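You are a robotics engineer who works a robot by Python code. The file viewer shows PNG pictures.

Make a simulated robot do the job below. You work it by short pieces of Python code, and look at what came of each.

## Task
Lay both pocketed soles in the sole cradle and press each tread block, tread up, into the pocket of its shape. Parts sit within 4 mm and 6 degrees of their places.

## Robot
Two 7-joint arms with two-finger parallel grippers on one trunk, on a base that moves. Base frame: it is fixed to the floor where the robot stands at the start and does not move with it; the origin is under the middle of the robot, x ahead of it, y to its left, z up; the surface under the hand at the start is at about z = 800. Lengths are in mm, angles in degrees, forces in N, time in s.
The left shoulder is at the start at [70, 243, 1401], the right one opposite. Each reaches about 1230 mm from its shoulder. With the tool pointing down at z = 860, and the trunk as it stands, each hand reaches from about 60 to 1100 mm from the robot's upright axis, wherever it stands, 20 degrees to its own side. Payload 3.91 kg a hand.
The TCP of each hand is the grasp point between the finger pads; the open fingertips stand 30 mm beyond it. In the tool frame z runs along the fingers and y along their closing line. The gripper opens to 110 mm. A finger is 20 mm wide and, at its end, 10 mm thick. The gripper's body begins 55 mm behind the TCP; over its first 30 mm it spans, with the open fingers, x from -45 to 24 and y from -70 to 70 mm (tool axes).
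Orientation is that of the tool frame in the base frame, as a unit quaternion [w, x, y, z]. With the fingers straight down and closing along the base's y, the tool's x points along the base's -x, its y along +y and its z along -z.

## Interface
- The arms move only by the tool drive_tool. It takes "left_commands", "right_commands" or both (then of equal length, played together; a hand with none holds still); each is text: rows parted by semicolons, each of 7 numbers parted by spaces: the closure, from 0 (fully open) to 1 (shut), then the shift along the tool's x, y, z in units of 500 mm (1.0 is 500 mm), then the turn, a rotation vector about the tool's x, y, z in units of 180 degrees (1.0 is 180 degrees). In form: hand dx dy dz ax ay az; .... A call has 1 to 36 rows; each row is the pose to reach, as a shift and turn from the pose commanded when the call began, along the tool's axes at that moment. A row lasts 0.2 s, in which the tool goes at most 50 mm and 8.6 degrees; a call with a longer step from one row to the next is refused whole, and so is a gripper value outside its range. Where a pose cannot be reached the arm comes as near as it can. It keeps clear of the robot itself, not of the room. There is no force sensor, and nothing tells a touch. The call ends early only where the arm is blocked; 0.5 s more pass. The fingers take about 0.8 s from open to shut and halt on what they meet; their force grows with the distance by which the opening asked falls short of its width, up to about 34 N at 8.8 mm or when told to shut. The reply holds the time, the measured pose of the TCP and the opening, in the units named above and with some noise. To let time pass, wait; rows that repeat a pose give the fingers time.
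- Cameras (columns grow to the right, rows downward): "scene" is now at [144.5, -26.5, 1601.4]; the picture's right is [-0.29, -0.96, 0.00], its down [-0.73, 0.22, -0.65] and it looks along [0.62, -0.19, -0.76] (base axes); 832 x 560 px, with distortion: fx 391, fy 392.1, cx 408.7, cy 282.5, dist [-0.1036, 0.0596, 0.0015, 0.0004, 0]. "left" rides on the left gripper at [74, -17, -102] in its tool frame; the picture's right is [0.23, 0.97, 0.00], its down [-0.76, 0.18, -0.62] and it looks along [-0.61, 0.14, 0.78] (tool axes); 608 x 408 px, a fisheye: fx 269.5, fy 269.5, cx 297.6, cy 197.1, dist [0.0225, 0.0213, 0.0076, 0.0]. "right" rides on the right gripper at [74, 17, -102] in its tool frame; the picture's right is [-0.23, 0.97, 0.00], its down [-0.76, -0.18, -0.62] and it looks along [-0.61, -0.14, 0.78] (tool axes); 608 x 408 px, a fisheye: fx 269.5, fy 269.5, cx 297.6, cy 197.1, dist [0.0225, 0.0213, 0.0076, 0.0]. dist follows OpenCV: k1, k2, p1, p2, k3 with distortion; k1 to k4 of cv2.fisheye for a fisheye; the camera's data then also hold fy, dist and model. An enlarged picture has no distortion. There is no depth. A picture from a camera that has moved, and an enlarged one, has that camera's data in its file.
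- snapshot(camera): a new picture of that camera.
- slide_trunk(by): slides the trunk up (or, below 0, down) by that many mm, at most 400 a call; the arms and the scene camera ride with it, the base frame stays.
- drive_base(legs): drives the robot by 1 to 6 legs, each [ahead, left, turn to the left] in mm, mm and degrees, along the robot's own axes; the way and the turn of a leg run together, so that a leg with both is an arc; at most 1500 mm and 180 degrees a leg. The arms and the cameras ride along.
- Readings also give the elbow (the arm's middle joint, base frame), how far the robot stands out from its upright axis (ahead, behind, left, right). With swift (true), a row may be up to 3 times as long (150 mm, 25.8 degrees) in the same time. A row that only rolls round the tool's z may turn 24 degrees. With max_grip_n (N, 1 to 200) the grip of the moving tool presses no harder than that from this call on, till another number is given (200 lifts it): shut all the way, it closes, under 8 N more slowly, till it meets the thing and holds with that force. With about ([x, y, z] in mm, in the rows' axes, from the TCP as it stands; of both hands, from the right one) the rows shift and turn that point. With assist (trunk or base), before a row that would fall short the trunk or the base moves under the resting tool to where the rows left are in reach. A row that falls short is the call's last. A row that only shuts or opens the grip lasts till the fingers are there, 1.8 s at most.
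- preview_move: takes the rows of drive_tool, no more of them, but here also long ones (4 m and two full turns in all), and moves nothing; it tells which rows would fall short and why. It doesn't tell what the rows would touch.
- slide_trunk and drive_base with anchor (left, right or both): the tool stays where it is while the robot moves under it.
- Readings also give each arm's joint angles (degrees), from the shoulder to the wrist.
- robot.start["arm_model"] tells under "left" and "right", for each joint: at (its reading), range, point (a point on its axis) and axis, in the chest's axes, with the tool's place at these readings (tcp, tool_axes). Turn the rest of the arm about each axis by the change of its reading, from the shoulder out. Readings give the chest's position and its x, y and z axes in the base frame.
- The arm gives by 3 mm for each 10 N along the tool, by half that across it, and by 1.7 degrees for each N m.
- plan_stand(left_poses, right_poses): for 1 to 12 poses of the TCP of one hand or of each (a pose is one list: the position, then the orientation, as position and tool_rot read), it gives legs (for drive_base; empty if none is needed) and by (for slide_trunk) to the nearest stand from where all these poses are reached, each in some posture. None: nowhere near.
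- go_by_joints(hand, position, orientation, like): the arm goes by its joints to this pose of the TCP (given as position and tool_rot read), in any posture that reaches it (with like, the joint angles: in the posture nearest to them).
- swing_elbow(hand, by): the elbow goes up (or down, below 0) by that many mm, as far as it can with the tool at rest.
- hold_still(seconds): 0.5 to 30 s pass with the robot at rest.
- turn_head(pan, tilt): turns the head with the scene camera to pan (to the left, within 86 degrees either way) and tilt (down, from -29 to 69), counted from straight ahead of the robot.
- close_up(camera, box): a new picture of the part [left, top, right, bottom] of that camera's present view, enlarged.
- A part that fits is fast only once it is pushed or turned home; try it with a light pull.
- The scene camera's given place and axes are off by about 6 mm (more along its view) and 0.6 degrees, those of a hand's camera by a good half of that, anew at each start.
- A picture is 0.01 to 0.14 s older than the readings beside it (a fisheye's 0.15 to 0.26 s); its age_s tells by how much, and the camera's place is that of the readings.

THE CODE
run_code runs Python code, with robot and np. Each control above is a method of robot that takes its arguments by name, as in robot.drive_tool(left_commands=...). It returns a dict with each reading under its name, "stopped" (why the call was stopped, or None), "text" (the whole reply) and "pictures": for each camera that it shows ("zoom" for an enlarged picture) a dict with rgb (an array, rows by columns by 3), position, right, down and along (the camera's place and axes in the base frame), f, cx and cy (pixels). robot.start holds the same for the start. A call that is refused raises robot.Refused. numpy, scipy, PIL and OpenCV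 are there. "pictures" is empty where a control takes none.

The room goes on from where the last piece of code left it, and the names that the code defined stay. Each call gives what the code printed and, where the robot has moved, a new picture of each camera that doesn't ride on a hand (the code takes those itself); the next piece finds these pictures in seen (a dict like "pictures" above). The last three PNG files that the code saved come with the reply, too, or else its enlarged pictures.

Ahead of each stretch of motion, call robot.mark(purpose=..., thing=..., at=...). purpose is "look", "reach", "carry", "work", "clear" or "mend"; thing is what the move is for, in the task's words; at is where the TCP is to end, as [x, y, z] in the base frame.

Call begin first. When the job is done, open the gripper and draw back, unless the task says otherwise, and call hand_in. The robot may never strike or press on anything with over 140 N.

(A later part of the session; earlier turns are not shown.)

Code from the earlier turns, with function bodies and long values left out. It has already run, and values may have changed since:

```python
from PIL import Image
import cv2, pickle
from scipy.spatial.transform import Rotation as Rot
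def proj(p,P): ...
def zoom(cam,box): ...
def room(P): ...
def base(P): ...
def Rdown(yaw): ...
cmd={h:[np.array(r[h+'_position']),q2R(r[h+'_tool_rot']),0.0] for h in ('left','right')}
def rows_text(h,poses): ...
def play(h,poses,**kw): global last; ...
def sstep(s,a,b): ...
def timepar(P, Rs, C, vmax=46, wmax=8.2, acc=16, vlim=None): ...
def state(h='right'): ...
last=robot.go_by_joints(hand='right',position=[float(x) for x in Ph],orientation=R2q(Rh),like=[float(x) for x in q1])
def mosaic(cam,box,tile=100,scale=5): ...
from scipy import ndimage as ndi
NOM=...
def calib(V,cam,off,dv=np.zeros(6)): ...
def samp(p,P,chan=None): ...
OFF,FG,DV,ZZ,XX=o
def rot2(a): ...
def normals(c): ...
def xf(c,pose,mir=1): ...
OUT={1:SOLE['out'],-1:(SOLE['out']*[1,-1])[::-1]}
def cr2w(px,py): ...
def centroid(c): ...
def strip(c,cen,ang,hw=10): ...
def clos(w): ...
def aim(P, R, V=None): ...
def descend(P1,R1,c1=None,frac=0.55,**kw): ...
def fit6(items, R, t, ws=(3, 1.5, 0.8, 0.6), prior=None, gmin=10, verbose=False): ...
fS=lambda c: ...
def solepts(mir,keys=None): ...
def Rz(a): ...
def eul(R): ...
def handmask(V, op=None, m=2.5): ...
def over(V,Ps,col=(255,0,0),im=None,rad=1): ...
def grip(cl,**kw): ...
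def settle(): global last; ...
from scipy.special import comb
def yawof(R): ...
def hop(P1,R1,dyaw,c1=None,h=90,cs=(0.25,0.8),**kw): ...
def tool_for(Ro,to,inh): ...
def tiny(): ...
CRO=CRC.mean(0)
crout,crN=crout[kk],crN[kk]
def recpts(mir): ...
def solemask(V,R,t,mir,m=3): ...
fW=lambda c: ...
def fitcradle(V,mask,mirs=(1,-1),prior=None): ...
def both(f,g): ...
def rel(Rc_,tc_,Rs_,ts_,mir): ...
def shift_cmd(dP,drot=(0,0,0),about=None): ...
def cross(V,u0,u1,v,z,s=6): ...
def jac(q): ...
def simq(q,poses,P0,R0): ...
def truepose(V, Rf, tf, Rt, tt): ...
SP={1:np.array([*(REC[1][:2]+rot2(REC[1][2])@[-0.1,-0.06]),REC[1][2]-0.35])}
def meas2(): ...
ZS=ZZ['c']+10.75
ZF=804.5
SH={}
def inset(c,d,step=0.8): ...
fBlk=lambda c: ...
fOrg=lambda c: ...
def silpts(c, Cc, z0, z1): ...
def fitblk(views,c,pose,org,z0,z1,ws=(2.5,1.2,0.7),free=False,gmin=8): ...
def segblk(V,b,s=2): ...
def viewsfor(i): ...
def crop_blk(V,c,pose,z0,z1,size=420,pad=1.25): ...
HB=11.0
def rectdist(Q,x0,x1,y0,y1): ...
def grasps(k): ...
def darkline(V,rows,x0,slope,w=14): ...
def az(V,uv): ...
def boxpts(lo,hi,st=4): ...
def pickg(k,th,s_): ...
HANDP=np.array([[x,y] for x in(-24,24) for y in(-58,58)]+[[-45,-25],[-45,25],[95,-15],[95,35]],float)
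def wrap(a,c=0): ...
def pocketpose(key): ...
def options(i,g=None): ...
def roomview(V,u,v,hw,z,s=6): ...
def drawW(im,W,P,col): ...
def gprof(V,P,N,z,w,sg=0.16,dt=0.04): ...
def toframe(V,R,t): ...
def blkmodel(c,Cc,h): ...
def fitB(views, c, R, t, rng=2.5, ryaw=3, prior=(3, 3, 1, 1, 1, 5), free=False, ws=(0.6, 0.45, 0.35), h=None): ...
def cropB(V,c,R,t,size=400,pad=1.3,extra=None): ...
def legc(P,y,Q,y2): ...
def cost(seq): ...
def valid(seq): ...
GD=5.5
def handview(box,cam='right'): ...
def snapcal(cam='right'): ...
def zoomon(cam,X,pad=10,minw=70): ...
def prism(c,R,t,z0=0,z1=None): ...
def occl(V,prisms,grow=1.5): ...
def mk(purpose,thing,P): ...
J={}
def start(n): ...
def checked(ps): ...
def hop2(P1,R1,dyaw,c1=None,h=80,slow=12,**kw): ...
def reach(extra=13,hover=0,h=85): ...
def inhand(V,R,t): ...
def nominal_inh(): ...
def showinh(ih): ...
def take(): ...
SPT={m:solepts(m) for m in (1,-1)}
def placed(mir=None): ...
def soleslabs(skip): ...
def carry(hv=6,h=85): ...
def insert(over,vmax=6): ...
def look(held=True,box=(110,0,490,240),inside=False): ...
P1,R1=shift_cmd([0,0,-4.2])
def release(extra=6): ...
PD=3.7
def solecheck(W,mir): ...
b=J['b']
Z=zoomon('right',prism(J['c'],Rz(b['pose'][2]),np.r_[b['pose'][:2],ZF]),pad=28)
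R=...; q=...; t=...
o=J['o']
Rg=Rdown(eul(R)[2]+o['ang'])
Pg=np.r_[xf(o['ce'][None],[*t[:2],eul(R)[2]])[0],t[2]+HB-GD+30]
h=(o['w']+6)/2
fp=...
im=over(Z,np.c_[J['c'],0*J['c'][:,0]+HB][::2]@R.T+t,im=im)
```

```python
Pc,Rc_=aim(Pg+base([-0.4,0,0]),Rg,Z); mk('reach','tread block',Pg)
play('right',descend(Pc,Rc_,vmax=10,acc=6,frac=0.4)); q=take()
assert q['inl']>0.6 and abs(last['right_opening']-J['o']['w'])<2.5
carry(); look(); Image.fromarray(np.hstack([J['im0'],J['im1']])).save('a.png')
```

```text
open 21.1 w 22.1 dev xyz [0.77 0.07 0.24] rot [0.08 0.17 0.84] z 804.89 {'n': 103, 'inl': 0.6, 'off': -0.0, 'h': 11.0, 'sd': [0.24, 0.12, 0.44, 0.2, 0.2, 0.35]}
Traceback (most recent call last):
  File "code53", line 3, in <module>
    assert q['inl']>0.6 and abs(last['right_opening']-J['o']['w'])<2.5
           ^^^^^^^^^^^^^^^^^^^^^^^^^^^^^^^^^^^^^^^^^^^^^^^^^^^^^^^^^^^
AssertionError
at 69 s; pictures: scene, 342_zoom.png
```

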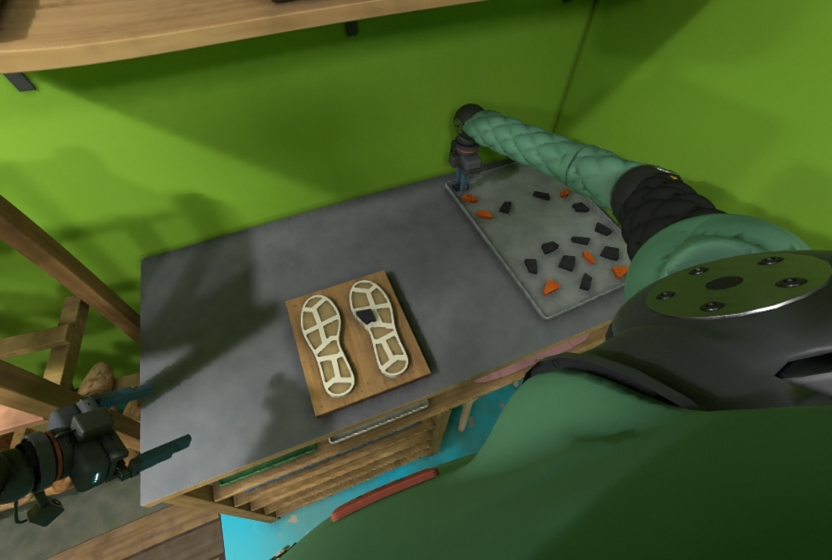

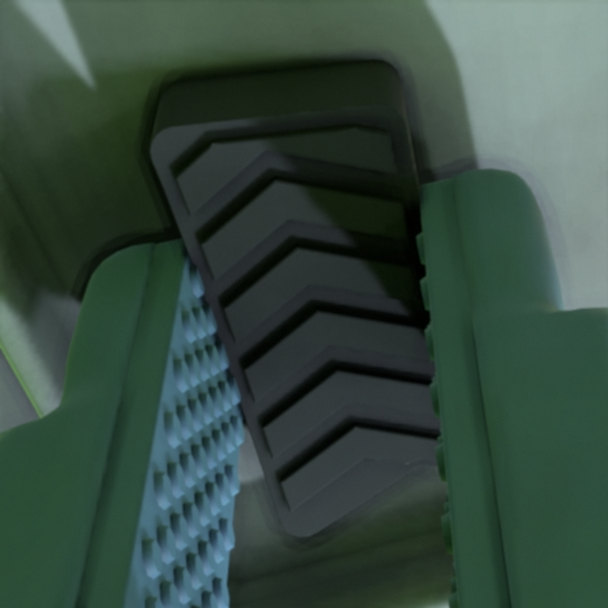

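```python
carry(); look(); Image.fromarray(np.hstack([J['im0'],J['im1']])).save('a.png')
```

```text
rows 20 right t 74.7 P [797.4, 174.9, 876.0] err [1.07 1.12 1.08] rpy [  0.15  -0.33 167.6 ] rerr [-0.08  0.35 -0.09] open 21.0 q [35.5, 39.0, -73.0, 124.5, 45.1, -95.3, -90.9] elb [ 699. -172. 1047.]
  hand: dev xyz [ 0.53  0.58 -0.11] rot [ 0.14 -0.29 -0.35] {'n': 104, 'inl': 0.88} [0.2, 0.13, 0.35]
  sole [0.88 0.96 0.95] [-0.21 -0.09  0.19] [(680, 0.049)] | block-pocket [-0.42 -1.03  6.22] [0.24 0.74 0.89] | tip above sole 11.62
at 75 s; pictures: scene, a.png
```

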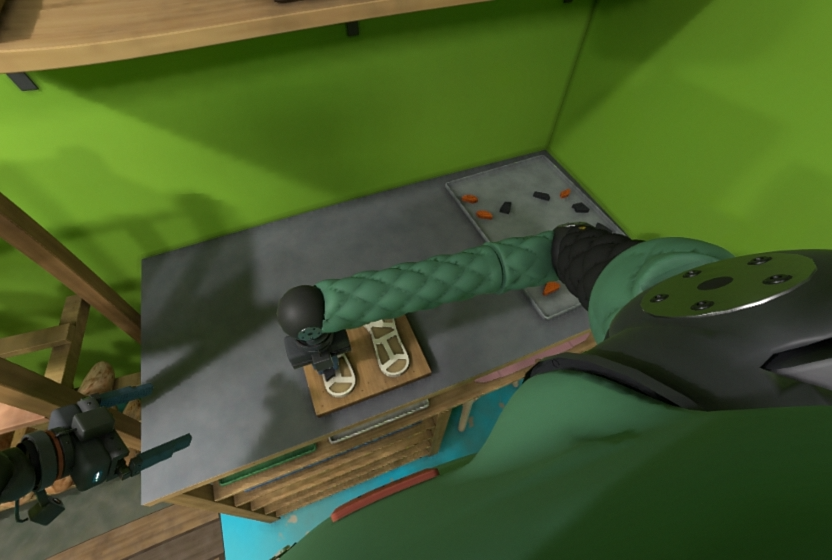

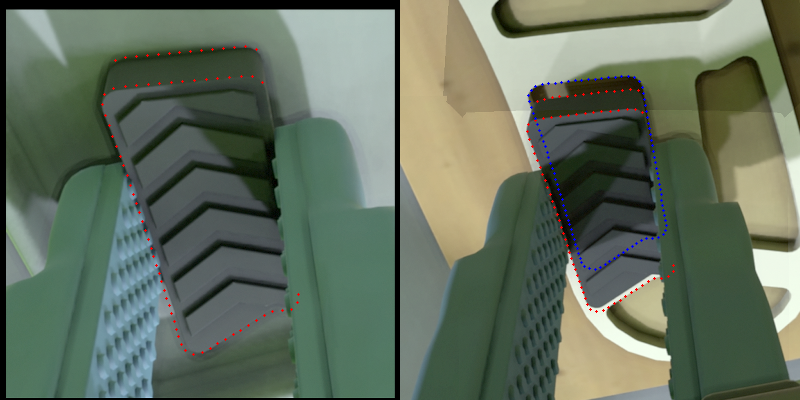

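```python
Z=J['Z']; i1=cropB(Z,J['c'],J['Rb'],J['tb'],size=760,pad=1.1)
ih=J['inh']; i2=cropB(Z,J['c'],Z['R']@ih[0],Z['P']+Z['R']@ih[1],size=760,pad=1.1)
Image.fromarray(np.hstack([i1,i2])).save('a.png')
```

```text
at 75 s; pictures: a.png
```

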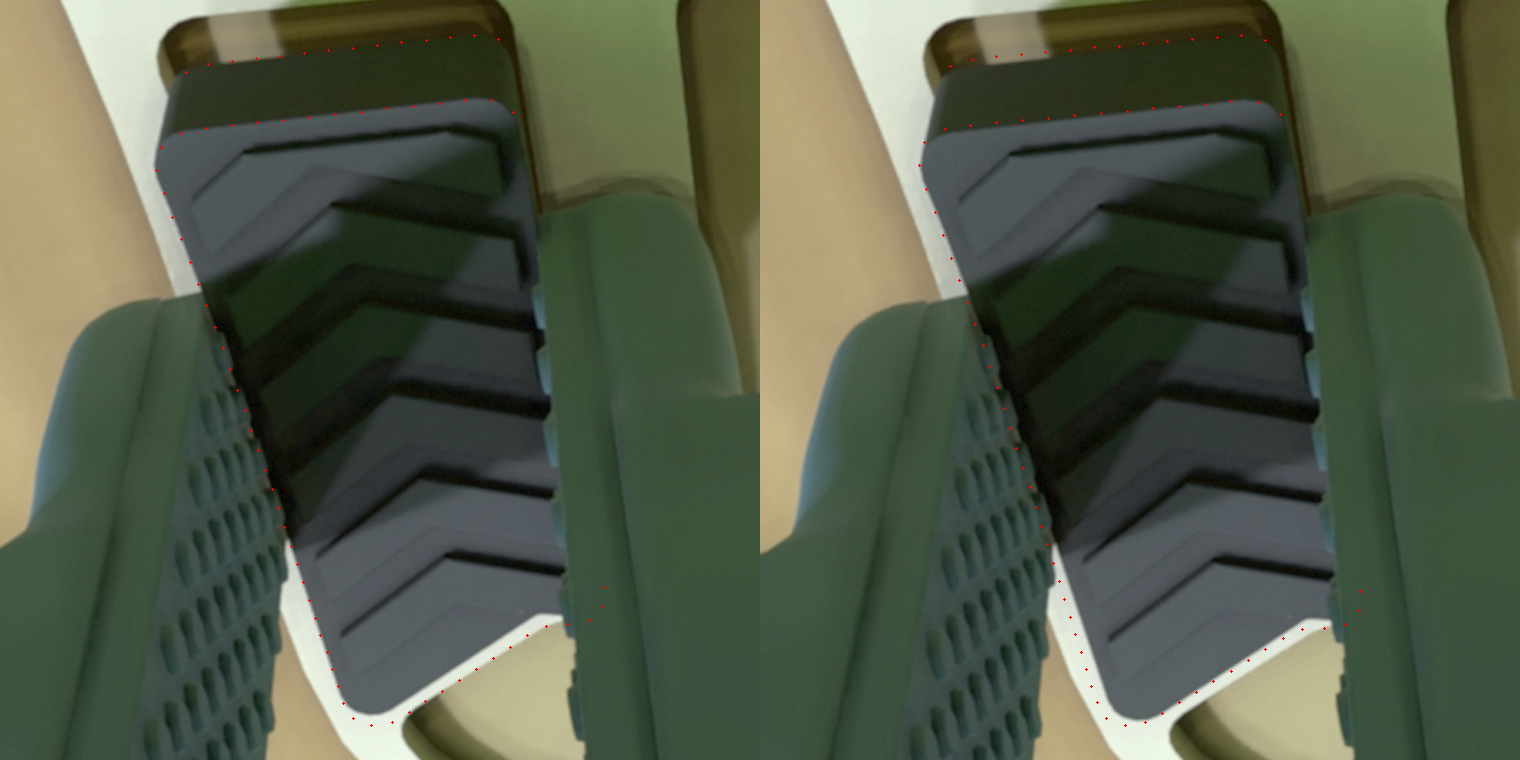

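```python
def gprof(V,P,N,z,w,sg=0.16,dt=0.04,sil=None,org=False):
    t=np.arange(-w-3*sg,w+3*sg,dt); Q=P[:,None,:]+N[:,None,:]*t[None,:,None]
    c=np.sqrt(samp(V,np.dstack([Q,np.broadcast_to(np.reshape(z,(-1,1)),Q.shape[:2])]))+4)*16
    G=ndi.gaussian_filter1d(c,sg/dt,axis=1,order=1)/dt; g=np.linalg.norm(G,axis=2); ok=np.isfinite(g).all(1); k=np.abs(t)<=w
    if sil is not None:
        sgn=(G[...,1]+G[...,2]-1.2*G[...,0]) if org else G.sum(2)
        g=np.where(sil[:,None]&(sgn<0),g*0.15,g)
    return t[k],np.nan_to_num(g)[:,k],ok
def fitB(views,c,R,t,rng=2.5,ryaw=3,prior=(3,3,1,1,1,5),free=False,ws=(1.2,0.9,0.6,0.45,0.35),h=None,org=None,ret=False):
    org=J['b']['org'] if org is None else org
    R=R.copy(); t=np.array(t,float); R0,t0=R.copy(),t.copy(); h=HB if h is None else h; off=0.
    def vis(V,mask,P,z):
        X=np.c_[P,z]@R.T+t; ok=np.ones(len(P),bool) if mask is None else mask(X); uv=proj(V,X); h_,w_=V['rgb'].shape[:2]
        return ok&(uv[:,0]>8)&(uv[:,0]<w_-8)&(uv[:,1]>8)&(uv[:,1]<h_-8)
    for rg,ry,st_ in (((rng,ryaw,0.25),(0.6,0.8,0.1)) if rng else ()):
        gx=np.arange(-rg,rg+1e-6,st_); ga=np.arange(-ry,ry+1e-6,st_*2); G=np.stack(np.meshgrid(gx,gx,ga,indexing='ij'),-1).reshape(-1,3); S=np.zeros(len(G))
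        for V,mask,wt in views:
            Vo=toframe(V,R,t); P,N,z,sil=blkmodel(c,Vo['position'],h); k=vis(V,mask,P,z); P,N,z,sil=P[k],N[k],z[k],sil[k]
            if not len(P): continue
            w=rg*1.42+ry*0.5+0.2; tt,g,ok=gprof(Vo,P,N,z,w,sg=max(0.16,st_),sil=sil,org=org); g=np.sqrt(g/(g+100))*ok[:,None]*np.where(sil,1,.6)[:,None]
            Jm=np.c_[N,np.radians(1)*(P[:,0]*N[:,1]-P[:,1]*N[:,0])]; idx=np.clip(np.round((G@Jm.T-tt[0])/0.04).astype(int),0,len(tt)-1); S+=wt*g[np.arange(len(P)),idx].sum(1)
        x=G[S.argmax()]; t=t+R@[x[0],x[1],0]; R=R@Rz(x[2])
    for w in ws:
        Js=[];ds=[];ks=[];tot=0;dbg=[]
        for V,mask,wt in views:
            Vo=toframe(V,R,t); P,N,z,sil=blkmodel(c+normals(c)*off,Vo['position'],h); k=vis(V,mask,P,z)
            tt,g,ok=gprof(Vo,P,N,z,w,sil=sil,org=org); g=np.where(~sil[:,None]&(np.abs(tt)>0.6)[None],0,g); j=g.argmax(1); gm=g.max(1); tot+=k.sum(); k&=ok&(j>0)&(j<len(tt)-1)&(gm>12)
            sl=((P-Vo['position'][:2])*N).sum(1)/(Vo['position'][2]-z); n3=np.c_[N,sl]; X=np.c_[P,z]
            Js.append(np.c_[n3,np.radians(1)*np.cross(X,n3),np.ones(len(P)),sl*(z>0)]); ds.append(tt[j]); ks.append(k*wt*np.where(sil,1,.6)*np.sqrt(gm/(gm+100))*1.2/np.sqrt(1+sl**2)); dbg.append((P,z,tt[j],gm,k))
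        Jm=np.vstack(Js); d=np.concatenate(ds); k=np.concatenate(ks); wt=k/0.25
        cur=np.r_[R.T@(t-t0),np.degrees(Rot.from_matrix(R0.T@R).as_rotvec()),off,h-HB]; pw=1/np.r_[prior,(free if free else (1e-3,1e-3))]; sc=max(0.12,w/3)
        for it in range(8):
            A=np.vstack([Jm*wt[:,None],np.diag(pw)]); x=np.linalg.lstsq(A,np.r_[d*wt,-cur*pw],rcond=None)[0]; e=d-Jm@x; wt=k/0.25/np.sqrt(1+(e/sc)**2)/np.sqrt(1+(e/sc/2.5)**2)
        t=t+R@x[:3]; R=R@Rot.from_rotvec(np.radians(x[3:6])).as_matrix(); off+=x[6]; h+=x[7]
    sd=np.sqrt(np.diag(np.linalg.inv(A.T@A)))
    q=dict(n=int(tot),inl=round(float(((np.abs(e)<0.2)&(k>0)).sum()/tot),2),off=round(float(off),2),h=round(float(h),2),sd=sd[:6].round(2).tolist())
    if ret: q['dbg']=dbg
    return R,t,q
n_=nominal_inh(); ims=[]
for pr,fr in (((3,3,.6,.6,.6,3),False),((3,3,2,3,3,3),False),((3,3,.3,.3,.3,3),(1,1))):
    R,t,q=fitB([(Z,handmask(Z,m=1.0),1)],J['c'],Z['R']@n_[0],Z['P']+Z['R']@n_[1],prior=pr,free=fr); print(showinh(inhand(Z,R,t)),q); ims.append(cropB(Z,J['c'],R,t,size=520,pad=1.1))
Image.fromarray(np.hstack(ims)).save('a.png')
```

```text
dev xyz [1.55 0.51 0.07] rot [ 0.13 -0.11 -0.3 ] {'n': 106, 'inl': 0.64, 'off': -0.0, 'h': 11.0, 'sd': [0.2, 0.12, 0.34, 0.55, 0.5, 0.19]}
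dev xyz [ 2.22  0.43 -1.09] rot [2.51 2.42 0.25] {'n': 116, 'inl': 0.67, 'off': 0.0, 'h': 11.0, 'sd': [0.28, 0.2, 0.42, 1.08, 0.61, 0.16]}
dev xyz [2.05 0.44 0.01] rot [ 0.    0.12 -0.25] {'n': 108, 'inl': 0.85, 'off': -0.51, 'h': 12.65, 'sd': [0.21, 0.09, 0.3, 0.29, 0.29, 0.17]}
at 75 s; pictures: a.png
```

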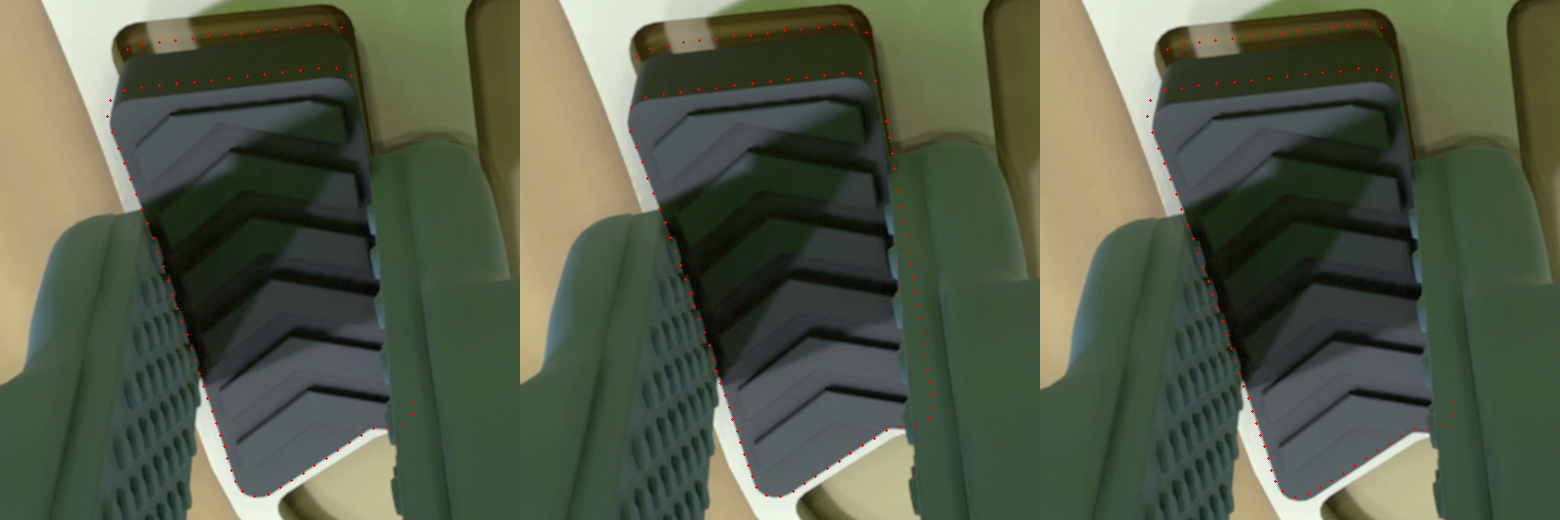

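```python
def scoreB(views,c,R,t,org):
    S=0;n=0
    for V,mask,wt in views:
        Vo=toframe(V,R,t); P,N,z,sil=blkmodel(c,Vo['position'],HB); k=mask(np.c_[P,z]@R.T+t) if mask else np.ones(len(P),bool)
        tt,g,ok=gprof(Vo,P[k],N[k],z[k],0.1,sil=sil[k],org=org); g=g.max(1); w=np.where(sil[k],1,.6)*wt; S+=(np.sqrt(g/(g+100))*ok*w).sum(); n+=(w*ok).sum()
    return S/max(n,1)
def fitBz(views,c,R,t,dzs=(-3,-2,-1,0,1,2),verbose=False,**kw):
    res=[]; Cc=views[0][0]['position']; m=t+R@[0,0,HB*0.7]; d=(m-Cc)/abs((m-Cc)[2]); org=kw.get('org'); org=J['b']['org'] if org is None else org
    for dz in dzs:
        R1,t1,q=fitB(views,c,R,t-d*dz,**kw); res.append((scoreB(views,c,R1,t1,org),dz,R1,t1,q))
    if verbose: print([(r_[1],round(r_[0],3),round(r_[3][2]-t[2],2),r_[4]['inl']) for r_ in res])
    s_,dz,R1,t1,q=max(res,key=lambda x:x[0])
    kw=dict(kw); kw['rng']=0; kw['ws']=(0.6,0.45,0.35); R1,t1,q=fitB(views,c,R1,t1,**kw); q['score']=round(float(s_),3); return R1,t1,q
R,t,q=fitBz([(Z,handmask(Z,m=1.0),1)],J['c'],Z['R']@n_[0],Z['P']+Z['R']@n_[1],prior=(3,3,1.5,.6,.6,3),verbose=True); print(showinh(inhand(Z,R,t)),q)
ims=[cropB(Z,J['c'],R,t,size=600,pad=1.1)]
ZL=zoomon('left',prism(J['c'],R,t),pad=10,minw=50); ims.append(cropB(ZL,J['c'],R,t,size=600,pad=1.5,extra=np.array([[x,y,30] for x in np.arange(-10,10.1,2) for y in (-21,-10.5,10.5,21)])@Z['R'].T+Z['P']))
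Image.fromarray(np.hstack(ims)).save('a.png')
```

```text
[(-3, np.float64(0.731), np.float64(-2.61), 0.94), (-2, np.float64(0.734), np.float64(-2.5), 0.94), (-1, np.float64(0.735), np.float64(-2.39), 0.94), (0, np.float64(0.667), np.float64(-0.1), 0.65), (1, np.float64(0.669), np.float64(-0.0), 0.65), (2, np.float64(0.738), np.float64(4.32), 0.68)]
dev xyz [ 5.02  1.57 -4.42] rot [-0.02 -0.27 -0.38] {'n': 136, 'inl': 0.68, 'off': -0.0, 'h': 11.0, 'sd': [0.18, 0.12, 0.35, 0.54, 0.55, 0.21], 'score': 0.738}
at 75 s; pictures: a.png
```

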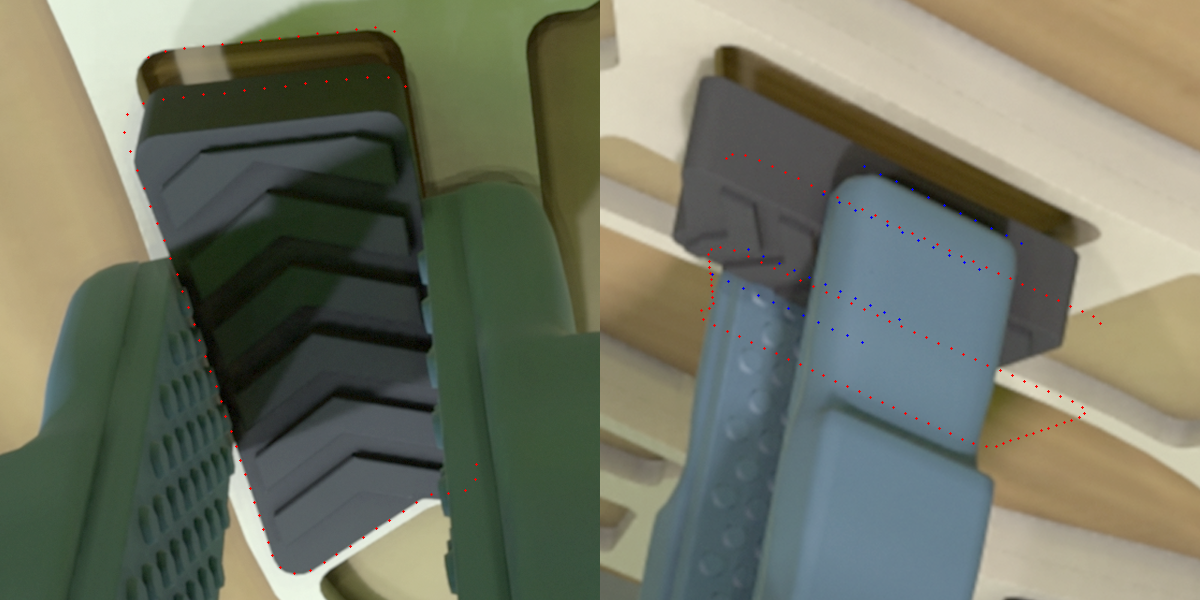

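```python
def fitBz(views,c,R,t,dzs=(-3,-2,-1,0,1,2),verbose=False,pen=None,**kw):
    res=[]; Cc=views[0][0]['position']; m=t+R@[0,0,HB*0.7]; d=(m-Cc)/abs((m-Cc)[2]); org=kw.get('org'); org=J['b']['org'] if org is None else org
    for dz in dzs:
        R1,t1,q=fitB(views,c,R,t-d*dz,**kw); s_=scoreB(views,c,R1,t1,org)*(0.5+0.5*q['inl'])-(pen(R1,t1) if pen else 0); res.append((s_,dz,R1,t1,q))
    if verbose: print([(r_[1],round(float(r_[0]),3),round(float(r_[3][2]-t[2]),2),r_[4]['inl']) for r_ in res])
    s_,dz,R1,t1,q=max(res,key=lambda x:x[0])
    kw=dict(kw); kw['rng']=0; kw['ws']=(0.6,0.45,0.35); R1,t1,q=fitB(views,c,R1,t1,**kw); q['score']=round(float(s_),3); return R1,t1,q
def ypen(V):
    def f(R,t):
        ih=inhand(V,R,t); q=(np.c_[J['c'],0*J['c'][:,0]+HB-2]@ih[0].T+ih[1]); q=q[np.abs(q[:,0])<=10]; y=(q[:,1].max()+q[:,1].min())/2+0.1; return 0.15*min(y*y,2)
    return f
def sideview(W,Rs,ts,R,t,mir):
    # left camera, tied to the sole as the right camera saw it
    pts_=np.c_[SPT[mir][0],np.zeros(len(SPT[mir][0]))]@Rs.T+ts; near=np.linalg.norm(pts_[:,:2]-t[:2],axis=1)<85
    L=zoomon('left',np.vstack([pts_[near],prism(J['c'],R,t)]),pad=6,minw=60)
    def hmask(L): return handmask({'R':W['R'],'P':W['P'],'position':L['position'],'open':W['open']},m=2)
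    om=occl(L,placed()+[(J['c'],R,t,0,HB+1.2)],1.5)
    Rl,tl,ql=fit6([(L,*SPT[mir],0,1,fS,both(hmask(L),om),1)],Rs,ts,prior=[2,2,2,.08,.08,.15],gmin=8)
    L2=toframe(toframe(L,Rl,tl),Rs.T,-Rs.T@ts)
    return L2,both(hmask(L2),occl(L2,[p for p in placed() if np.linalg.norm(p[2]-L2['position'])<np.linalg.norm(t-L2['position'])-8],0.8)),ql
def look(held=True,box=(110,0,490,240),side=True,verbose=False,dzs=(-2,-1,0,1)):
    mir=J['key'][1]; V=mosaic('right',list(box),tile=127,scale=4); W=calib(V,'right',OFF['right']); ih=J.get('inh2',J['inh'])
    R,t=(W['R']@ih[0],W['P']+W['R']@ih[1]); hm=handmask(W,m=1.5)
    om=occl(W,placed()+[(J['c'],R,t,0,HB+1.2)],2.0 if held else 2.5); cc,NN=SPT[mir]
    Rs,ts,qs=fit6([(W,cc,NN,0,1,fS,both(hm,om),1)],Rz(SP[mir][2]),np.r_[SP[mir][:2],ZS],prior=[3,3,2,.3,.3,1],gmin=15)
    tp=ts+Rs@np.r_[SH[J['key']][1],0]
    if not held: R,t=Rs.copy(),tp-Rs@[0,0,PD]
    Z=zoomon('right',prism(J['c'],R,t)); above=lambda P:(P-ts)@Rs[:,2]>0.5; vw=[(Z,both(handmask(Z,m=1.0),above),1)]
    R,t,q=fitBz(vw,J['c'],R,t,dzs=dzs,rng=1.5,ryaw=2,prior=(3,3,1,.6,.6,3),pen=ypen(Z) if held else None,verbose=verbose)
    d1=Rs.T@(t-tp); ims=[]
    if side:
        L,lm,ql=sideview(W,Rs,ts,R,t,mir); lm=both(lm,above)
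        R,t,q2=fitB(vw+[(L,lm,0.6)],J['c'],R,t,rng=0,prior=(3,3,1,.8,.8,3),ws=(0.9,0.6,0.45,0.35)); ims=[cropB(L,J['c'],R,t,size=400,pad=1.5)]; J['L']=L
        print('  one view',d1.round(2),'side',ql,{k:q2[k] for k in('n','inl')},q2['sd'][:3])
    d=Rs.T@(t-tp); e=eul(Rs.T@R); J.update(W=W,Z=Z,Rb=R,tb=t,Rs=Rs,ts=ts,tp=tp,d=d,e=e,q=q,qs=qs)
    if held: J['inh2']=inhand(W,R,t); print('  hand:',showinh(J['inh2']),{k:q[k] for k in('n','inl','score')})
    else: print('  free:',{k:q[k] for k in('n','inl')},q['sd'][:5])
    print('  sole',(ts-np.r_[SP[mir][:2],ZS]).round(2),(eul(Rs)-[0,0,SP[mir][2]]).round(2),qs,'| block-pocket',d.round(2),e.round(2),'| tip above sole %.2f'%((Rs.T@(W['P']-ts))[2]-30))
    pk=np.c_[SH[J['key']][0],np.zeros(len(SH[J['key']][0]))][::2]@Rs.T+tp
    J['im1']=np.hstack([cropB(Z,J['c'],R,t,size=400,pad=1.3,extra=pk)]+ims); return d,e
def take():
    mk('reach','tread block',cmd['right'][0]); grip(1.0); n_=nominal_inh(); V=snapcal(); R,t=V['R']@n_[0],V['P']+V['R']@n_[1]
    V=zoomon('right',prism(J['c'],R,t),pad=14); R=Rz(eul(R)[2])
    R,t,q=fitBz([(V,handmask(V,m=1.0),1)],J['c'],R,t,dzs=(-2.5,-1.5,-.5,.5,1.5),rng=3,ryaw=3,prior=(5,5,1,.2,.2,5),pen=ypen(V)); J['inh']=inhand(V,R,t)
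    print('open',last['right_opening'],'w',round(J['o']['w'],1),showinh(J['inh']),'z',round(t[2],2),{k:q[k] for k in('n','inl','score')}); J['im0']=cropB(V,J['c'],R,t); J['q0']=q
    return q
J.pop('inh2'); look(verbose=True,dzs=(-3,-2,-1,0,1)); Image.fromarray(J['im1']).save('a.png')
```

```text
[(-3, 0.685, -2.38, 0.9), (-2, 0.701, -2.12, 0.92), (-1, 0.714, -1.88, 0.93), (0, 0.5, 0.16, 0.66), (1, 0.494, 0.35, 0.66)]
  one view [-1.14 -0.38  3.79] side [(1238, 0.1)] {'n': 205, 'inl': 0.56} [0.09, 0.11, 0.14]
  hand: dev xyz [-0.36 -0.13  2.6 ] rot [ 0.55 -0.15 -0.32] {'n': 104, 'inl': 0.92, 'score': 0.714}
  sole [0.88 0.96 0.95] [-0.21 -0.08  0.19] [(674, 0.049)] | block-pocket [-1.32 -0.3   3.52] [0.65 0.58 0.85] | tip above sole 11.62
at 75 s; pictures: a.png
```

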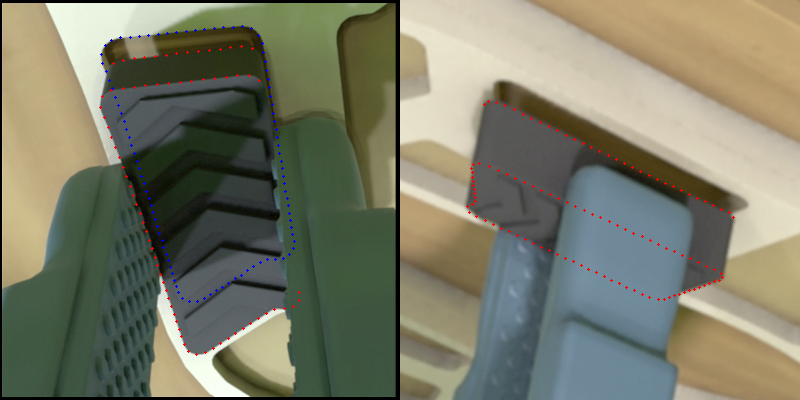

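```python
def closer(gap=1.3):
    d,e,Rs=J['d'],J['e'],J['Rs']; dxy=-(Rs@[d[0],d[1],0])[:2]; about=cmd['right'][0]+J['tb']-J['W']['P']
    P1,R1=shift_cmd(np.r_[dxy,-(d[2]-gap)],[0,0,-e[2]],about=about); mk('carry','tread block to its pocket',P1-[0,0,gap+PD])
    play('right',descend(P1,R1,frac=0.7,vmax=4,acc=3)); settle()
def insert(over,vmax=6):
    d,e,Rs=J['d'],J['e'],J['Rs']; dxy=-(Rs@[d[0],d[1],0])[:2]; about=cmd['right'][0]+J['tb']-J['W']['P']
    tilt=-np.r_[(Rs@[e[0],e[1],0])[:2],0]; tilt=tilt*(np.linalg.norm(tilt)>1.2)
    P1,R1=shift_cmd(np.r_[dxy,-(d[2]+PD+over)],tilt+[0,0,-e[2]],about=about); J['zfloor']=P1[2]+over
    mk('work','press tread block into its pocket',P1+[0,0,over]); P0,R0,c0=cmd['right']; tot=P0[2]-P1[2]
    z=[]; cur=0
    for stp in ([max(0.4,min(3.0,d[2]-1.5))]+[3.5,4.5]+[5.5]*6):
        cur+=stp
        if cur>tot-2.5: break
        z.append(cur)
    z+=[tot-1.0,tot]
    return [(np.r_[P1[:2],P0[2]-a],R1,c0) for a in z]
def leftlift(L,mir,W):
    hm=both(handmask({'R':W['R'],'P':W['P'],'position':L['position'],'open':W['open']},m=3),occl(L,placed()+[(J['c'],J['Rb'],J['tb'],0,HB+1.2)],2))
    Rl,tl,ql=fit6([(L,*SPT[mir],0,1,fS,hm,1)],Rz(SP[mir][2]),np.r_[SP[mir][:2],ZS],prior=[1,.15,3,.1,1.5,.1],gmin=8)
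    Ro,to,qo=fit6([(L,*SPT[-mir],0,1,fS,hm,1)],Rz(SP[-mir][2]),np.r_[SP[-mir][:2],ZS],prior=[1,.15,3,.1,1.5,.1],gmin=8)
    p=np.r_[SH[J['key']][1],0]; A=tl+Rl@p; return A[2]-(to+Ro@[20,0,0])[2]
def leftview():
    L=handview([190,45,350,135],'left')
    if 'L0' not in globals(): globals()['L0']=L
    for a in ('position','right','down','along'): L[a]=L0[a]
    return L
def press(over=11):
    ps=insert(over); play('right',ps); print('  pressed: rows',len(ps),'give %.1f'%(last['right_position'][2]-cmd['right'][0][2]),'open',last['right_opening'])
    look(side=False,dzs=(-1,0,1)); J['dp']=J['d'].copy(); J['z0']=leftlift(leftview(),J['key'][1],J['W']); J['imp']=J['im1']
    return J['d'][2]<-3.0 and np.abs(J['d'][:2]).max()<1.0 and np.abs(J['e']).max()<2.0
def pull(lift=1.3):
    P,R,c0=cmd['right']; give=last['right_position'][2]-P[2]; z=J['zfloor']-0.8-(J['inh2'][1][2]-J['inhp'][1][2])*-1
    z=0.6*z+0.4*(P[2]+give-1.0)+lift; P1=np.r_[P[:2],z]; mk('work','light pull on the tread block',P1)
    play('right',descend(P1,R,vmax=6,acc=5)); settle(); look(side=False,dzs=(-1,0,1)); J['lift']=leftlift(leftview(),J['key'][1],J['W'])-J['z0']
    J['rel']=J['d'][2]-J['dp'][2]; print('  pull: sole rose %.2f, block in pocket moved %.2f'%(J['lift'],J['rel'])); return J['lift']>0.5 and J['rel']<0.4
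closer(); look(); J['inhp']=J['inh2']; im=J['im1']
if np.abs(J['d'][:2]).max()<0.7:
    ok=press(); print(ok)
    if ok: print(pull())
Image.fromarray(np.hstack([im,J['im1']])).save('a.png')
```

```text
one view [-2.39  0.83 -1.59] side [(1150, 0.099)] {'n': 136, 'inl': 0.44} [0.46, 0.19, 0.68]
  hand: dev xyz [-3.62 -1.03  6.58] rot [ 0.7   0.82 -0.01] {'n': 74, 'inl': 0.84, 'score': 0.675}
  sole [0.86 0.71 0.39] [-0.27 -0.09  0.19] [(674, 0.05)] | block-pocket [-3.05  1.04 -2.36] [ 0.65 -0.79  0.04] | tip above sole 9.71
at 76 s; pictures: scene, a.png
```

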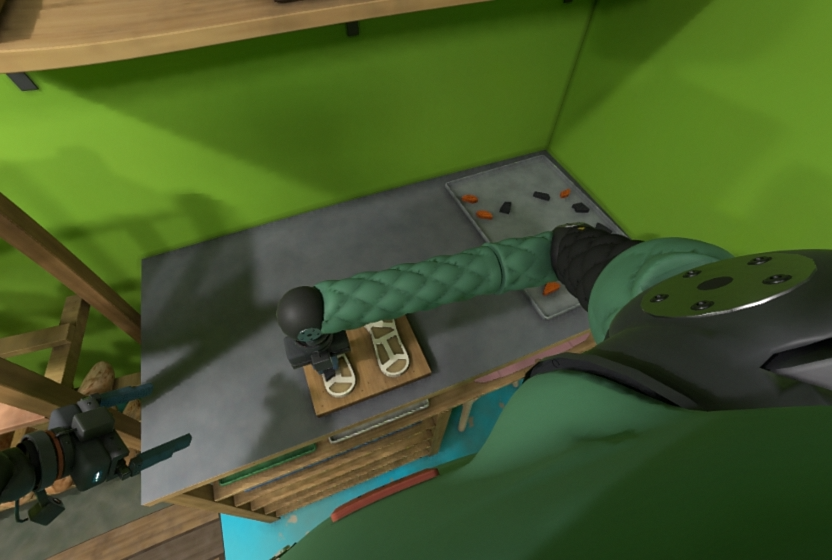

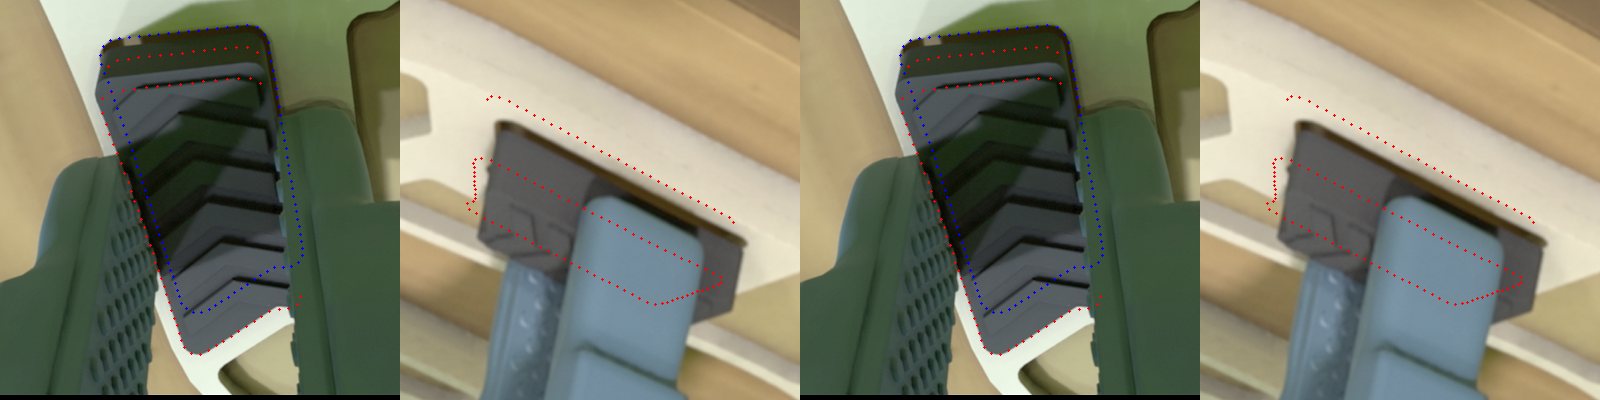

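```python
def look(held=True,box=(110,0,490,240),side=True,verbose=False,dzs=(-1.5,-0.7,0,0.7,1.5),track=False):
    mir=J['key'][1]; V=mosaic('right',list(box),tile=127,scale=4); W=calib(V,'right',OFF['right']); ih=J.get('inh2',J['inh'])
    R,t=(W['R']@ih[0],W['P']+W['R']@ih[1]); hm=handmask(W,m=1.5)
    om=occl(W,placed()+[(J['c'],R,t,0,HB+1.2)],2.0 if held else 2.5); cc,NN=SPT[mir]
    Rs,ts,qs=fit6([(W,cc,NN,0,1,fS,both(hm,om),1)],Rz(SP[mir][2]),np.r_[SP[mir][:2],ZS],prior=[3,3,2,.3,.3,1],gmin=15)
    tp=ts+Rs@np.r_[SH[J['key']][1],0]
    if not held: R,t=Rs.copy(),tp-Rs@[0,0,PD]
    Z=zoomon('right',prism(J['c'],R,t)); above=lambda P:(P-ts)@Rs[:,2]>0.5; vw=[(Z,both(handmask(Z,m=1.0),above),1)]; ims=[]
    if side:
        L,lm,ql=sideview(W,Rs,ts,R,t,mir); vw.append((L,both(lm,above),0.6)); J['L']=L
    if track: R,t,q=fitB(vw,J['c'],R,t,rng=0,prior=(.6,.3,.8,.6,1.5,1),ws=(0.8,0.6,0.45,0.35)); q['score']=0
    else:
        yp=ypen(Z); t00=t.copy(); pen=lambda R1,t1:(yp(R1,t1) if held else 0)+0.006*(t1[2]-t00[2])**2
        R,t,q=fitBz(vw,J['c'],R,t,dzs=dzs,rng=1.2,ryaw=1.5,prior=(3,3,1,.8,.8,3),pen=pen,verbose=verbose)
    if side: ims=[cropB(L,J['c'],R,t,size=400,pad=1.5)]
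    d=Rs.T@(t-tp); e=eul(Rs.T@R); J.update(W=W,Z=Z,Rb=R,tb=t,Rs=Rs,ts=ts,tp=tp,d=d,e=e,q=q,qs=qs)
    if held: J['inh2']=inhand(W,R,t); print('  hand:',showinh(J['inh2']),{k:q[k] for k in('n','inl','score')},q['sd'][:3])
    else: print('  free:',{k:q[k] for k in('n','inl')},q['sd'][:5])
    print('  sole',(ts-np.r_[SP[mir][:2],ZS]).round(2),(eul(Rs)-[0,0,SP[mir][2]]).round(2),qs,'| block-pocket',d.round(2),e.round(2),'| tip above sole %.2f'%((Rs.T@(W['P']-ts))[2]-30))
    pk=np.c_[SH[J['key']][0],np.zeros(len(SH[J['key']][0]))][::2]@Rs.T+tp
    J['im1']=np.hstack([cropB(Z,J['c'],R,t,size=400,pad=1.3,extra=pk)]+ims); return d,e
n_=nominal_inh(); J['inh2']=(Rot.from_rotvec(np.radians([0.55,-0.15,-0.32])).as_matrix()@n_[0],n_[1]+[-0.36,-0.13,2.6])
look(track=True); Image.fromarray(J['im1']).save('a.png')
```

```text
hand: dev xyz [-0.41 -0.12  2.58] rot [ 0.56 -0.31 -0.38] {'n': 202, 'inl': 0.48, 'score': 0} [0.09, 0.09, 0.15]
  sole [0.86 0.71 0.39] [-0.25 -0.09  0.19] [(674, 0.05)] | block-pocket [0.14 0.02 1.63] [0.54 0.34 0.42] | tip above sole 9.71
at 76 s; pictures: a.png
```

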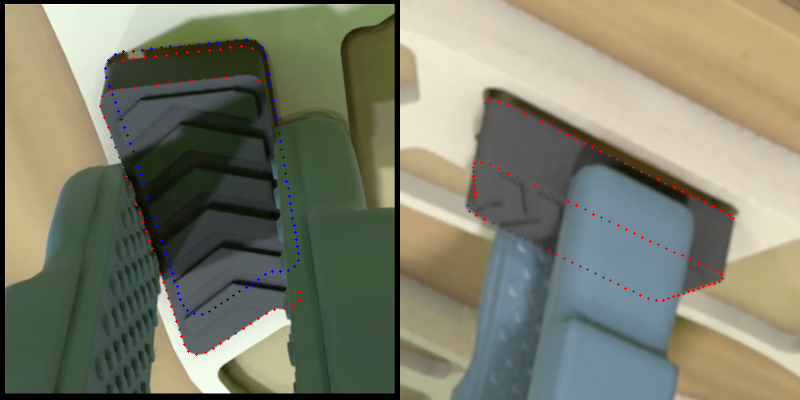

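```python
def press(over=11.5):
    J['inhp']=J['inh2']; J['rb']=last['right_position'][2]-cmd['right'][0][2]
    ps=insert(over); play('right',ps); print('  pressed: rows',len(ps),'give %.1f'%(last['right_position'][2]-cmd['right'][0][2]-J['rb']),'open',last['right_opening'])
    look(side=False,track=True); J['dp']=J['d'].copy(); J['z0']=leftlift(leftview(),J['key'][1],J['W']); J['imp']=J['im1']
    return J['d'][2]<-3.0 and np.abs(J['d'][:2]).max()<1.0 and np.abs(J['e']).max()<2.0 and J['q']['inl']>0.5
def pull(lift=1.4):
    P,R,c0=cmd['right']; slip=J['inh2'][1][2]-J['inhp'][1][2]
    z=0.7*(J['zfloor']-0.9+slip)+0.3*(last['right_position'][2]-J['rb'])+lift; P1=np.r_[P[:2],z]; mk('work','light pull on the tread block',P1)
    play('right',descend(P1,R,vmax=6,acc=5)); settle(); look(side=False,track=True); J['lift']=leftlift(leftview(),J['key'][1],J['W'])-J['z0']
    J['rel']=J['d'][2]-J['dp'][2]; print('  pull: sole rose %.2f, block in pocket moved %.2f'%(J['lift'],J['rel'])); return J['lift']>0.5 and J['rel']<0.4
ok=press(); print(ok)
if ok: print(pull())
Image.fromarray(np.hstack([J['imp'],J['im1']])).save('a.png')
```

```text
pressed: rows 6 give 9.9 open 21.2
  hand: dev xyz [-0.43 -0.09  2.26] rot [ 0.49 -0.87 -0.7 ] {'n': 76, 'inl': 0.97, 'score': 0} [0.32, 0.14, 0.5]
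  sole [ 1.33  0.75 -0.13] [-0.38 -0.19  0.1 ] [(677, 0.05)] | block-pocket [ 0.04  0.14 -3.81] [0.89 0.38 0.08] | tip above sole 3.94
True
  hand: dev xyz [-0.37 -0.09  2.23] rot [ 0.43 -0.73 -0.75] {'n': 76, 'inl': 0.97, 'score': 0} [0.32, 0.14, 0.5]
  sole [0.67 1.23 0.77] [-0.27  0.21  0.41] [(679, 0.049)] | block-pocket [ 0.09  0.11 -3.77] [0.83 0.3  0.01] | tip above sole 3.96
  pull: sole rose 0.75, block in pocket moved 0.04
True
at 79 s; pictures: scene, a.png
```

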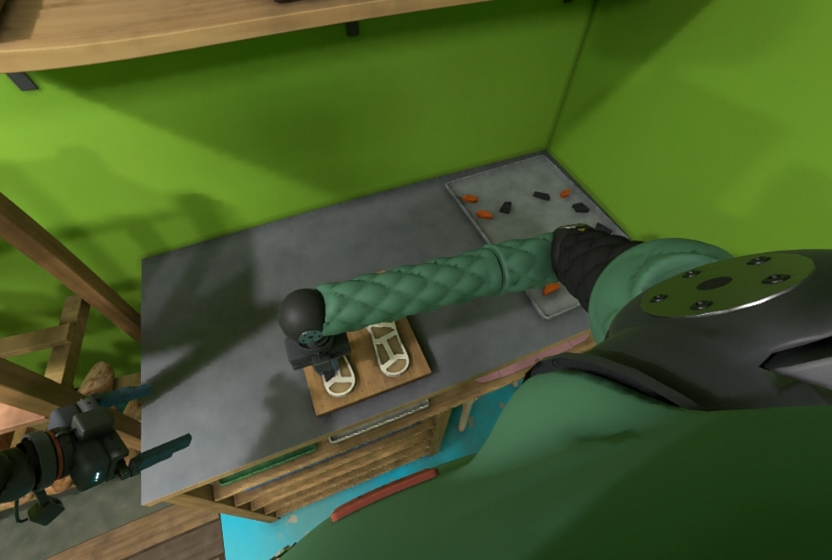

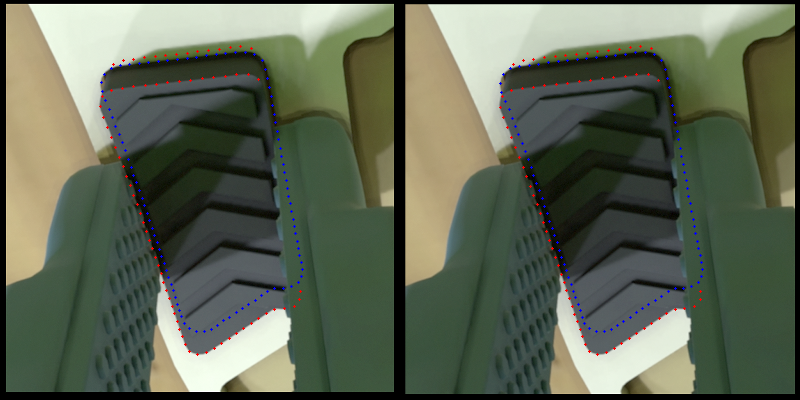

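```python
ZBIAS=0.9; PD=3.8
def release(extra=6):
    P,R,c0=cmd['right']; mk('clear','tread block',P); rows=[]
    if J.get('lift',0)>0.9: P=P-[0,0,J['lift']]; rows.append((P,R,c0))
    rows.append((P,R,clos(J['o']['w']+extra))); play('right',rows); J['b']['done']=True; J['b']['res']=(J['d'].copy(),J['e'].copy(),J.get('lift'))
    print('  released',last['right_opening'])
def hop(P1,R1,dyaw,c1=None,h=90,cs=(0.25,0.8),**kw):
    P0,R0,c0=cmd['right']; c1=c0 if c1 is None else c1; P1=np.array(P1,float); s=np.linspace(0,1,600); zt=max(min(P0[2],P1[2])+h,P0[2]+h*0.75,P1[2]+h*0.6)
    cp=np.array([P0,[*P0[:2],P0[2]+0.6*(zt-P0[2])],[*P0[:2],zt],[*P1[:2],zt],[*P1[:2],P1[2]+0.6*(zt-P1[2])],P1])
    B=np.array([comb(5,i)*s**i*(1-s)**(5-i) for i in range(6)]).T; P=B@cp
    u=np.clip((s-0.035)/0.93,0,1); a=u**3*(10-15*u+6*u*u); P[:,:2]=P0[:2]+(P1[:2]-P0[:2])*a[:,None]
    d=(yawof(R1)-yawof(R0)); d=d+360*round((dyaw-d)/360)
    rest=Rot.from_matrix(R1@(Rz(d)@R0).T).as_rotvec()
    Rs=Rot.from_rotvec(rest*a[:,None])*Rot.from_euler('z',(d*a)[:,None],degrees=True)*Rot.from_matrix(R0)
    vl=np.minimum(8+1.1*np.where(s<0.5,P[:,2]-P0[2],99)+np.linalg.norm(P[:,:2]-P0[:2],axis=1),5+0.9*np.where(s>0.5,P[:,2]-P1[2],99)+np.linalg.norm(P[:,:2]-P1[:2],axis=1))
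    return timepar(P,Rs,c0+(c1-c0)*sstep(s,*cs),vlim=vl,**kw)
def wallclear(ps):
    m=1e9
    for P,R,_ in ps:
        Hh=room(np.c_[HANDP,0*HANDP[:,0]-70]@R.T+P); m=min(m,Hh[:,1].min()+562,1260-Hh[:,0].max())
    return m
def checked(ps):
    assert wallclear(ps)>8,('wall',wallclear(ps))
    idx=np.unique(np.linspace(0,len(ps)-1,min(36,len(ps))).round().astype(int))
    t=robot.preview_move(right_commands=rows_text('right',[ps[i] for i in idx]))['text']
    assert 'every row' in t,t
    assert len(ps)<=36,len(ps)
    return ps
def fetch(n,extra=13):
    start(n); reach(extra=extra); q=take(); Image.fromarray(J['im0']).save('a.png')
    dv=J['inh'][1]-nominal_inh()[1]
    assert abs(last['right_opening']-J['o']['w']+1)<1.2 and q['inl']>0.55 and -1.3<dv[2]<3.0,'grip'
    carry(); look(); Image.fromarray(np.hstack([J['im0'],J['im1']])).save('a.png')
release(); fetch(2)
```

```text
released 28.2
--- 2 block 16 ('Cl', -1) pick 120 place -10 w 22.1
rows 20 right t 84.3 P [663.7, -478.0, 840.3] err [ 0.07 -0.59  1.2 ] rpy [ -0.08  -0.31 120.1 ] rerr [0.31 0.08 0.11] open 34.1 q [14.2, 98.3, -70.1, 108.8, 77.0, -34.6, -100.9] elb [ 486. -447. 1444.]
open 21.0 w 22.1 dev xyz [ 0.25  0.   -0.8 ] rot [-0.16  0.52 -0.98] z 805.49 {'n': 104, 'inl': 0.6, 'score': 0.525}
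rows 21 right t 91.2 P [767.6, 26.6, 874.8] err [-0.79 -0.21  0.93] rpy [ -0.14   0.22 -10.67] rerr [-0.09  0.24 -0.09] open 21.0 q [24.1, 55.0, -61.9, 130.4, 45.2, -89.1, 76.9] elb [ 610. -304. 1099.]
  hand: dev xyz [-1.02 -0.07  0.86] rot [ 0.09 -0.1  -0.05] {'n': 229, 'inl': 0.55, 'score': 0.385} [0.15, 0.11, 0.24]
  sole [0.6  0.34 0.79] [-0.22  0.09 -0.05] [(549, 0.05)] | block-pocket [ 0.   -1.01  4.08] [-0.06 -0.05 -0.93] | tip above sole 10.44
at 91 s; pictures: scene, a.png
```

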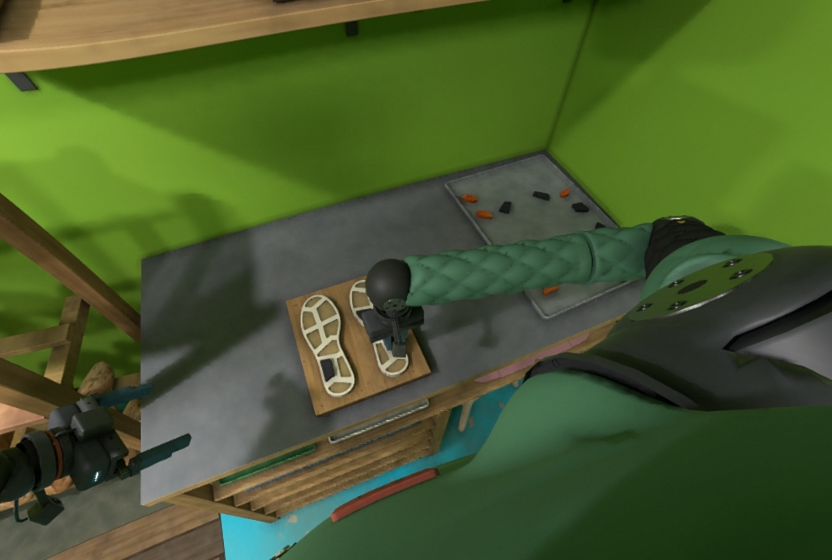

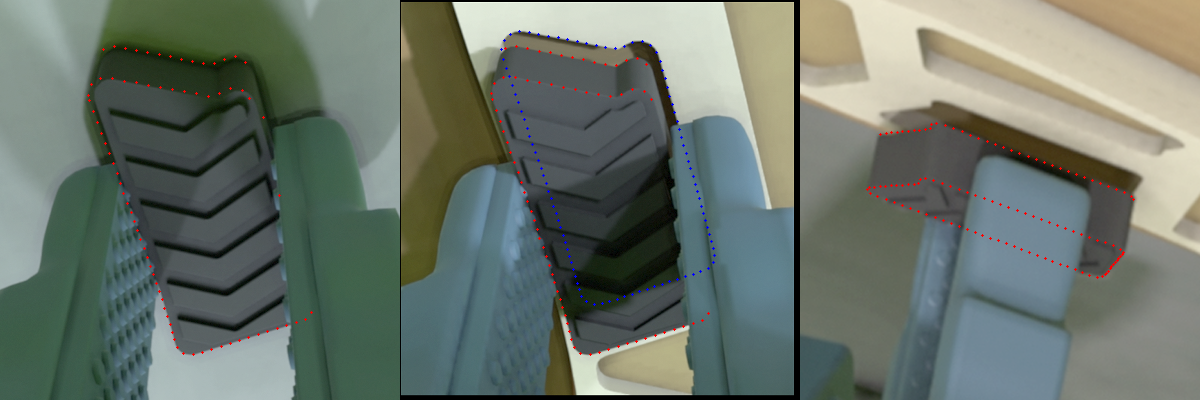

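```python
def insert(over,vmax=6):
    d,e,Rs=J['d'],J['e'],J['Rs']; dxy=-(Rs@[d[0],d[1],0])[:2]; about=cmd['right'][0]+J['tb']-J['W']['P']
    tilt=-np.r_[(Rs@[e[0],e[1],0])[:2],0]; tilt=tilt*(np.linalg.norm(tilt)>1.2)
    P1,R1=shift_cmd(np.r_[dxy,-(d[2]+PD+over)],tilt+[0,0,-e[2]],about=about); J['zfloor']=P1[2]+over
    mk('work','press tread block into its pocket',P1+[0,0,over]); P0,R0,c0=cmd['right']; tot=P0[2]-P1[2]
    z=[]; cur=0; g=max(d[2]-0.3,0.6)
    for stp in ([g/2,g/2,3.5]+[5.5]*6):
        cur+=stp
        if cur>tot-2.5: break
        z.append(cur)
    z+=[tot-1.0,tot]
    return [(np.r_[P1[:2],P0[2]-a],R1,c0) for a in z]
def seat(extra=6):
    assert np.abs(J['d'][:2]).max()<1.7 and abs(J['e'][2])<2 and J['d'][2]>1,'offset'
    ok=press(); Image.fromarray(J['imp']).save('a.png'); assert ok,'press'
    ok=pull(); Image.fromarray(np.hstack([J['imp'],J['im1']])).save('a.png'); assert ok,'pull'
    release(extra)
def fetch(n,extra=13):
    start(n); reach(extra=extra); q=take(); Image.fromarray(J['im0']).save('b.png')
    n_=nominal_inh(); dv=J['inh'][1]-n_[1]
    assert abs(last['right_opening']-J['o']['w']+1)<1.2 and q['inl']>0.45 and -1.5<dv[2]<3.0,'grip'
    if q['inl']<0.8:
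        u=J['inh'][1]+J['inh'][0]@[0,0,8]-(NOM['right'][0]+OFF['right'][:3]); t=J['inh'][1]+u/u[2]*(0.7-dv[2]); t[1]=n_[1][1]-0.1; J['inh']=(n_[0],t)
    carry(); look(); Image.fromarray(np.hstack([J['im0'],J['im1']])).save('b.png')
seat()
```

```text
pressed: rows 6 give 11.1 open 21.0
  hand: dev xyz [-0.82 -0.27  0.47] rot [-0.2  -0.33 -0.45] {'n': 73, 'inl': 0.64, 'score': 0} [0.36, 0.14, 0.52]
  sole [1.09 0.87 0.87] [-0.26 -0.05  0.12] [(518, 0.05)] | block-pocket [-0.31 -0.38 -3.62] [ 0.24 -0.35  0.4 ] | tip above sole 2.35
  hand: dev xyz [-0.76 -0.22  0.32] rot [-0.35 -0.72 -0.58] {'n': 73, 'inl': 0.82, 'score': 0} [0.35, 0.15, 0.52]
  sole [1.47 0.47 0.41] [-0.25  0.26 -0.13] [(510, 0.051)] | block-pocket [-0.36 -0.37 -3.51] [ 0.37 -0.88  0.57] | tip above sole 2.31
  pull: sole rose 0.92, block in pocket moved 0.11
  released 28.0
at 95 s; pictures: scene, a.png
```

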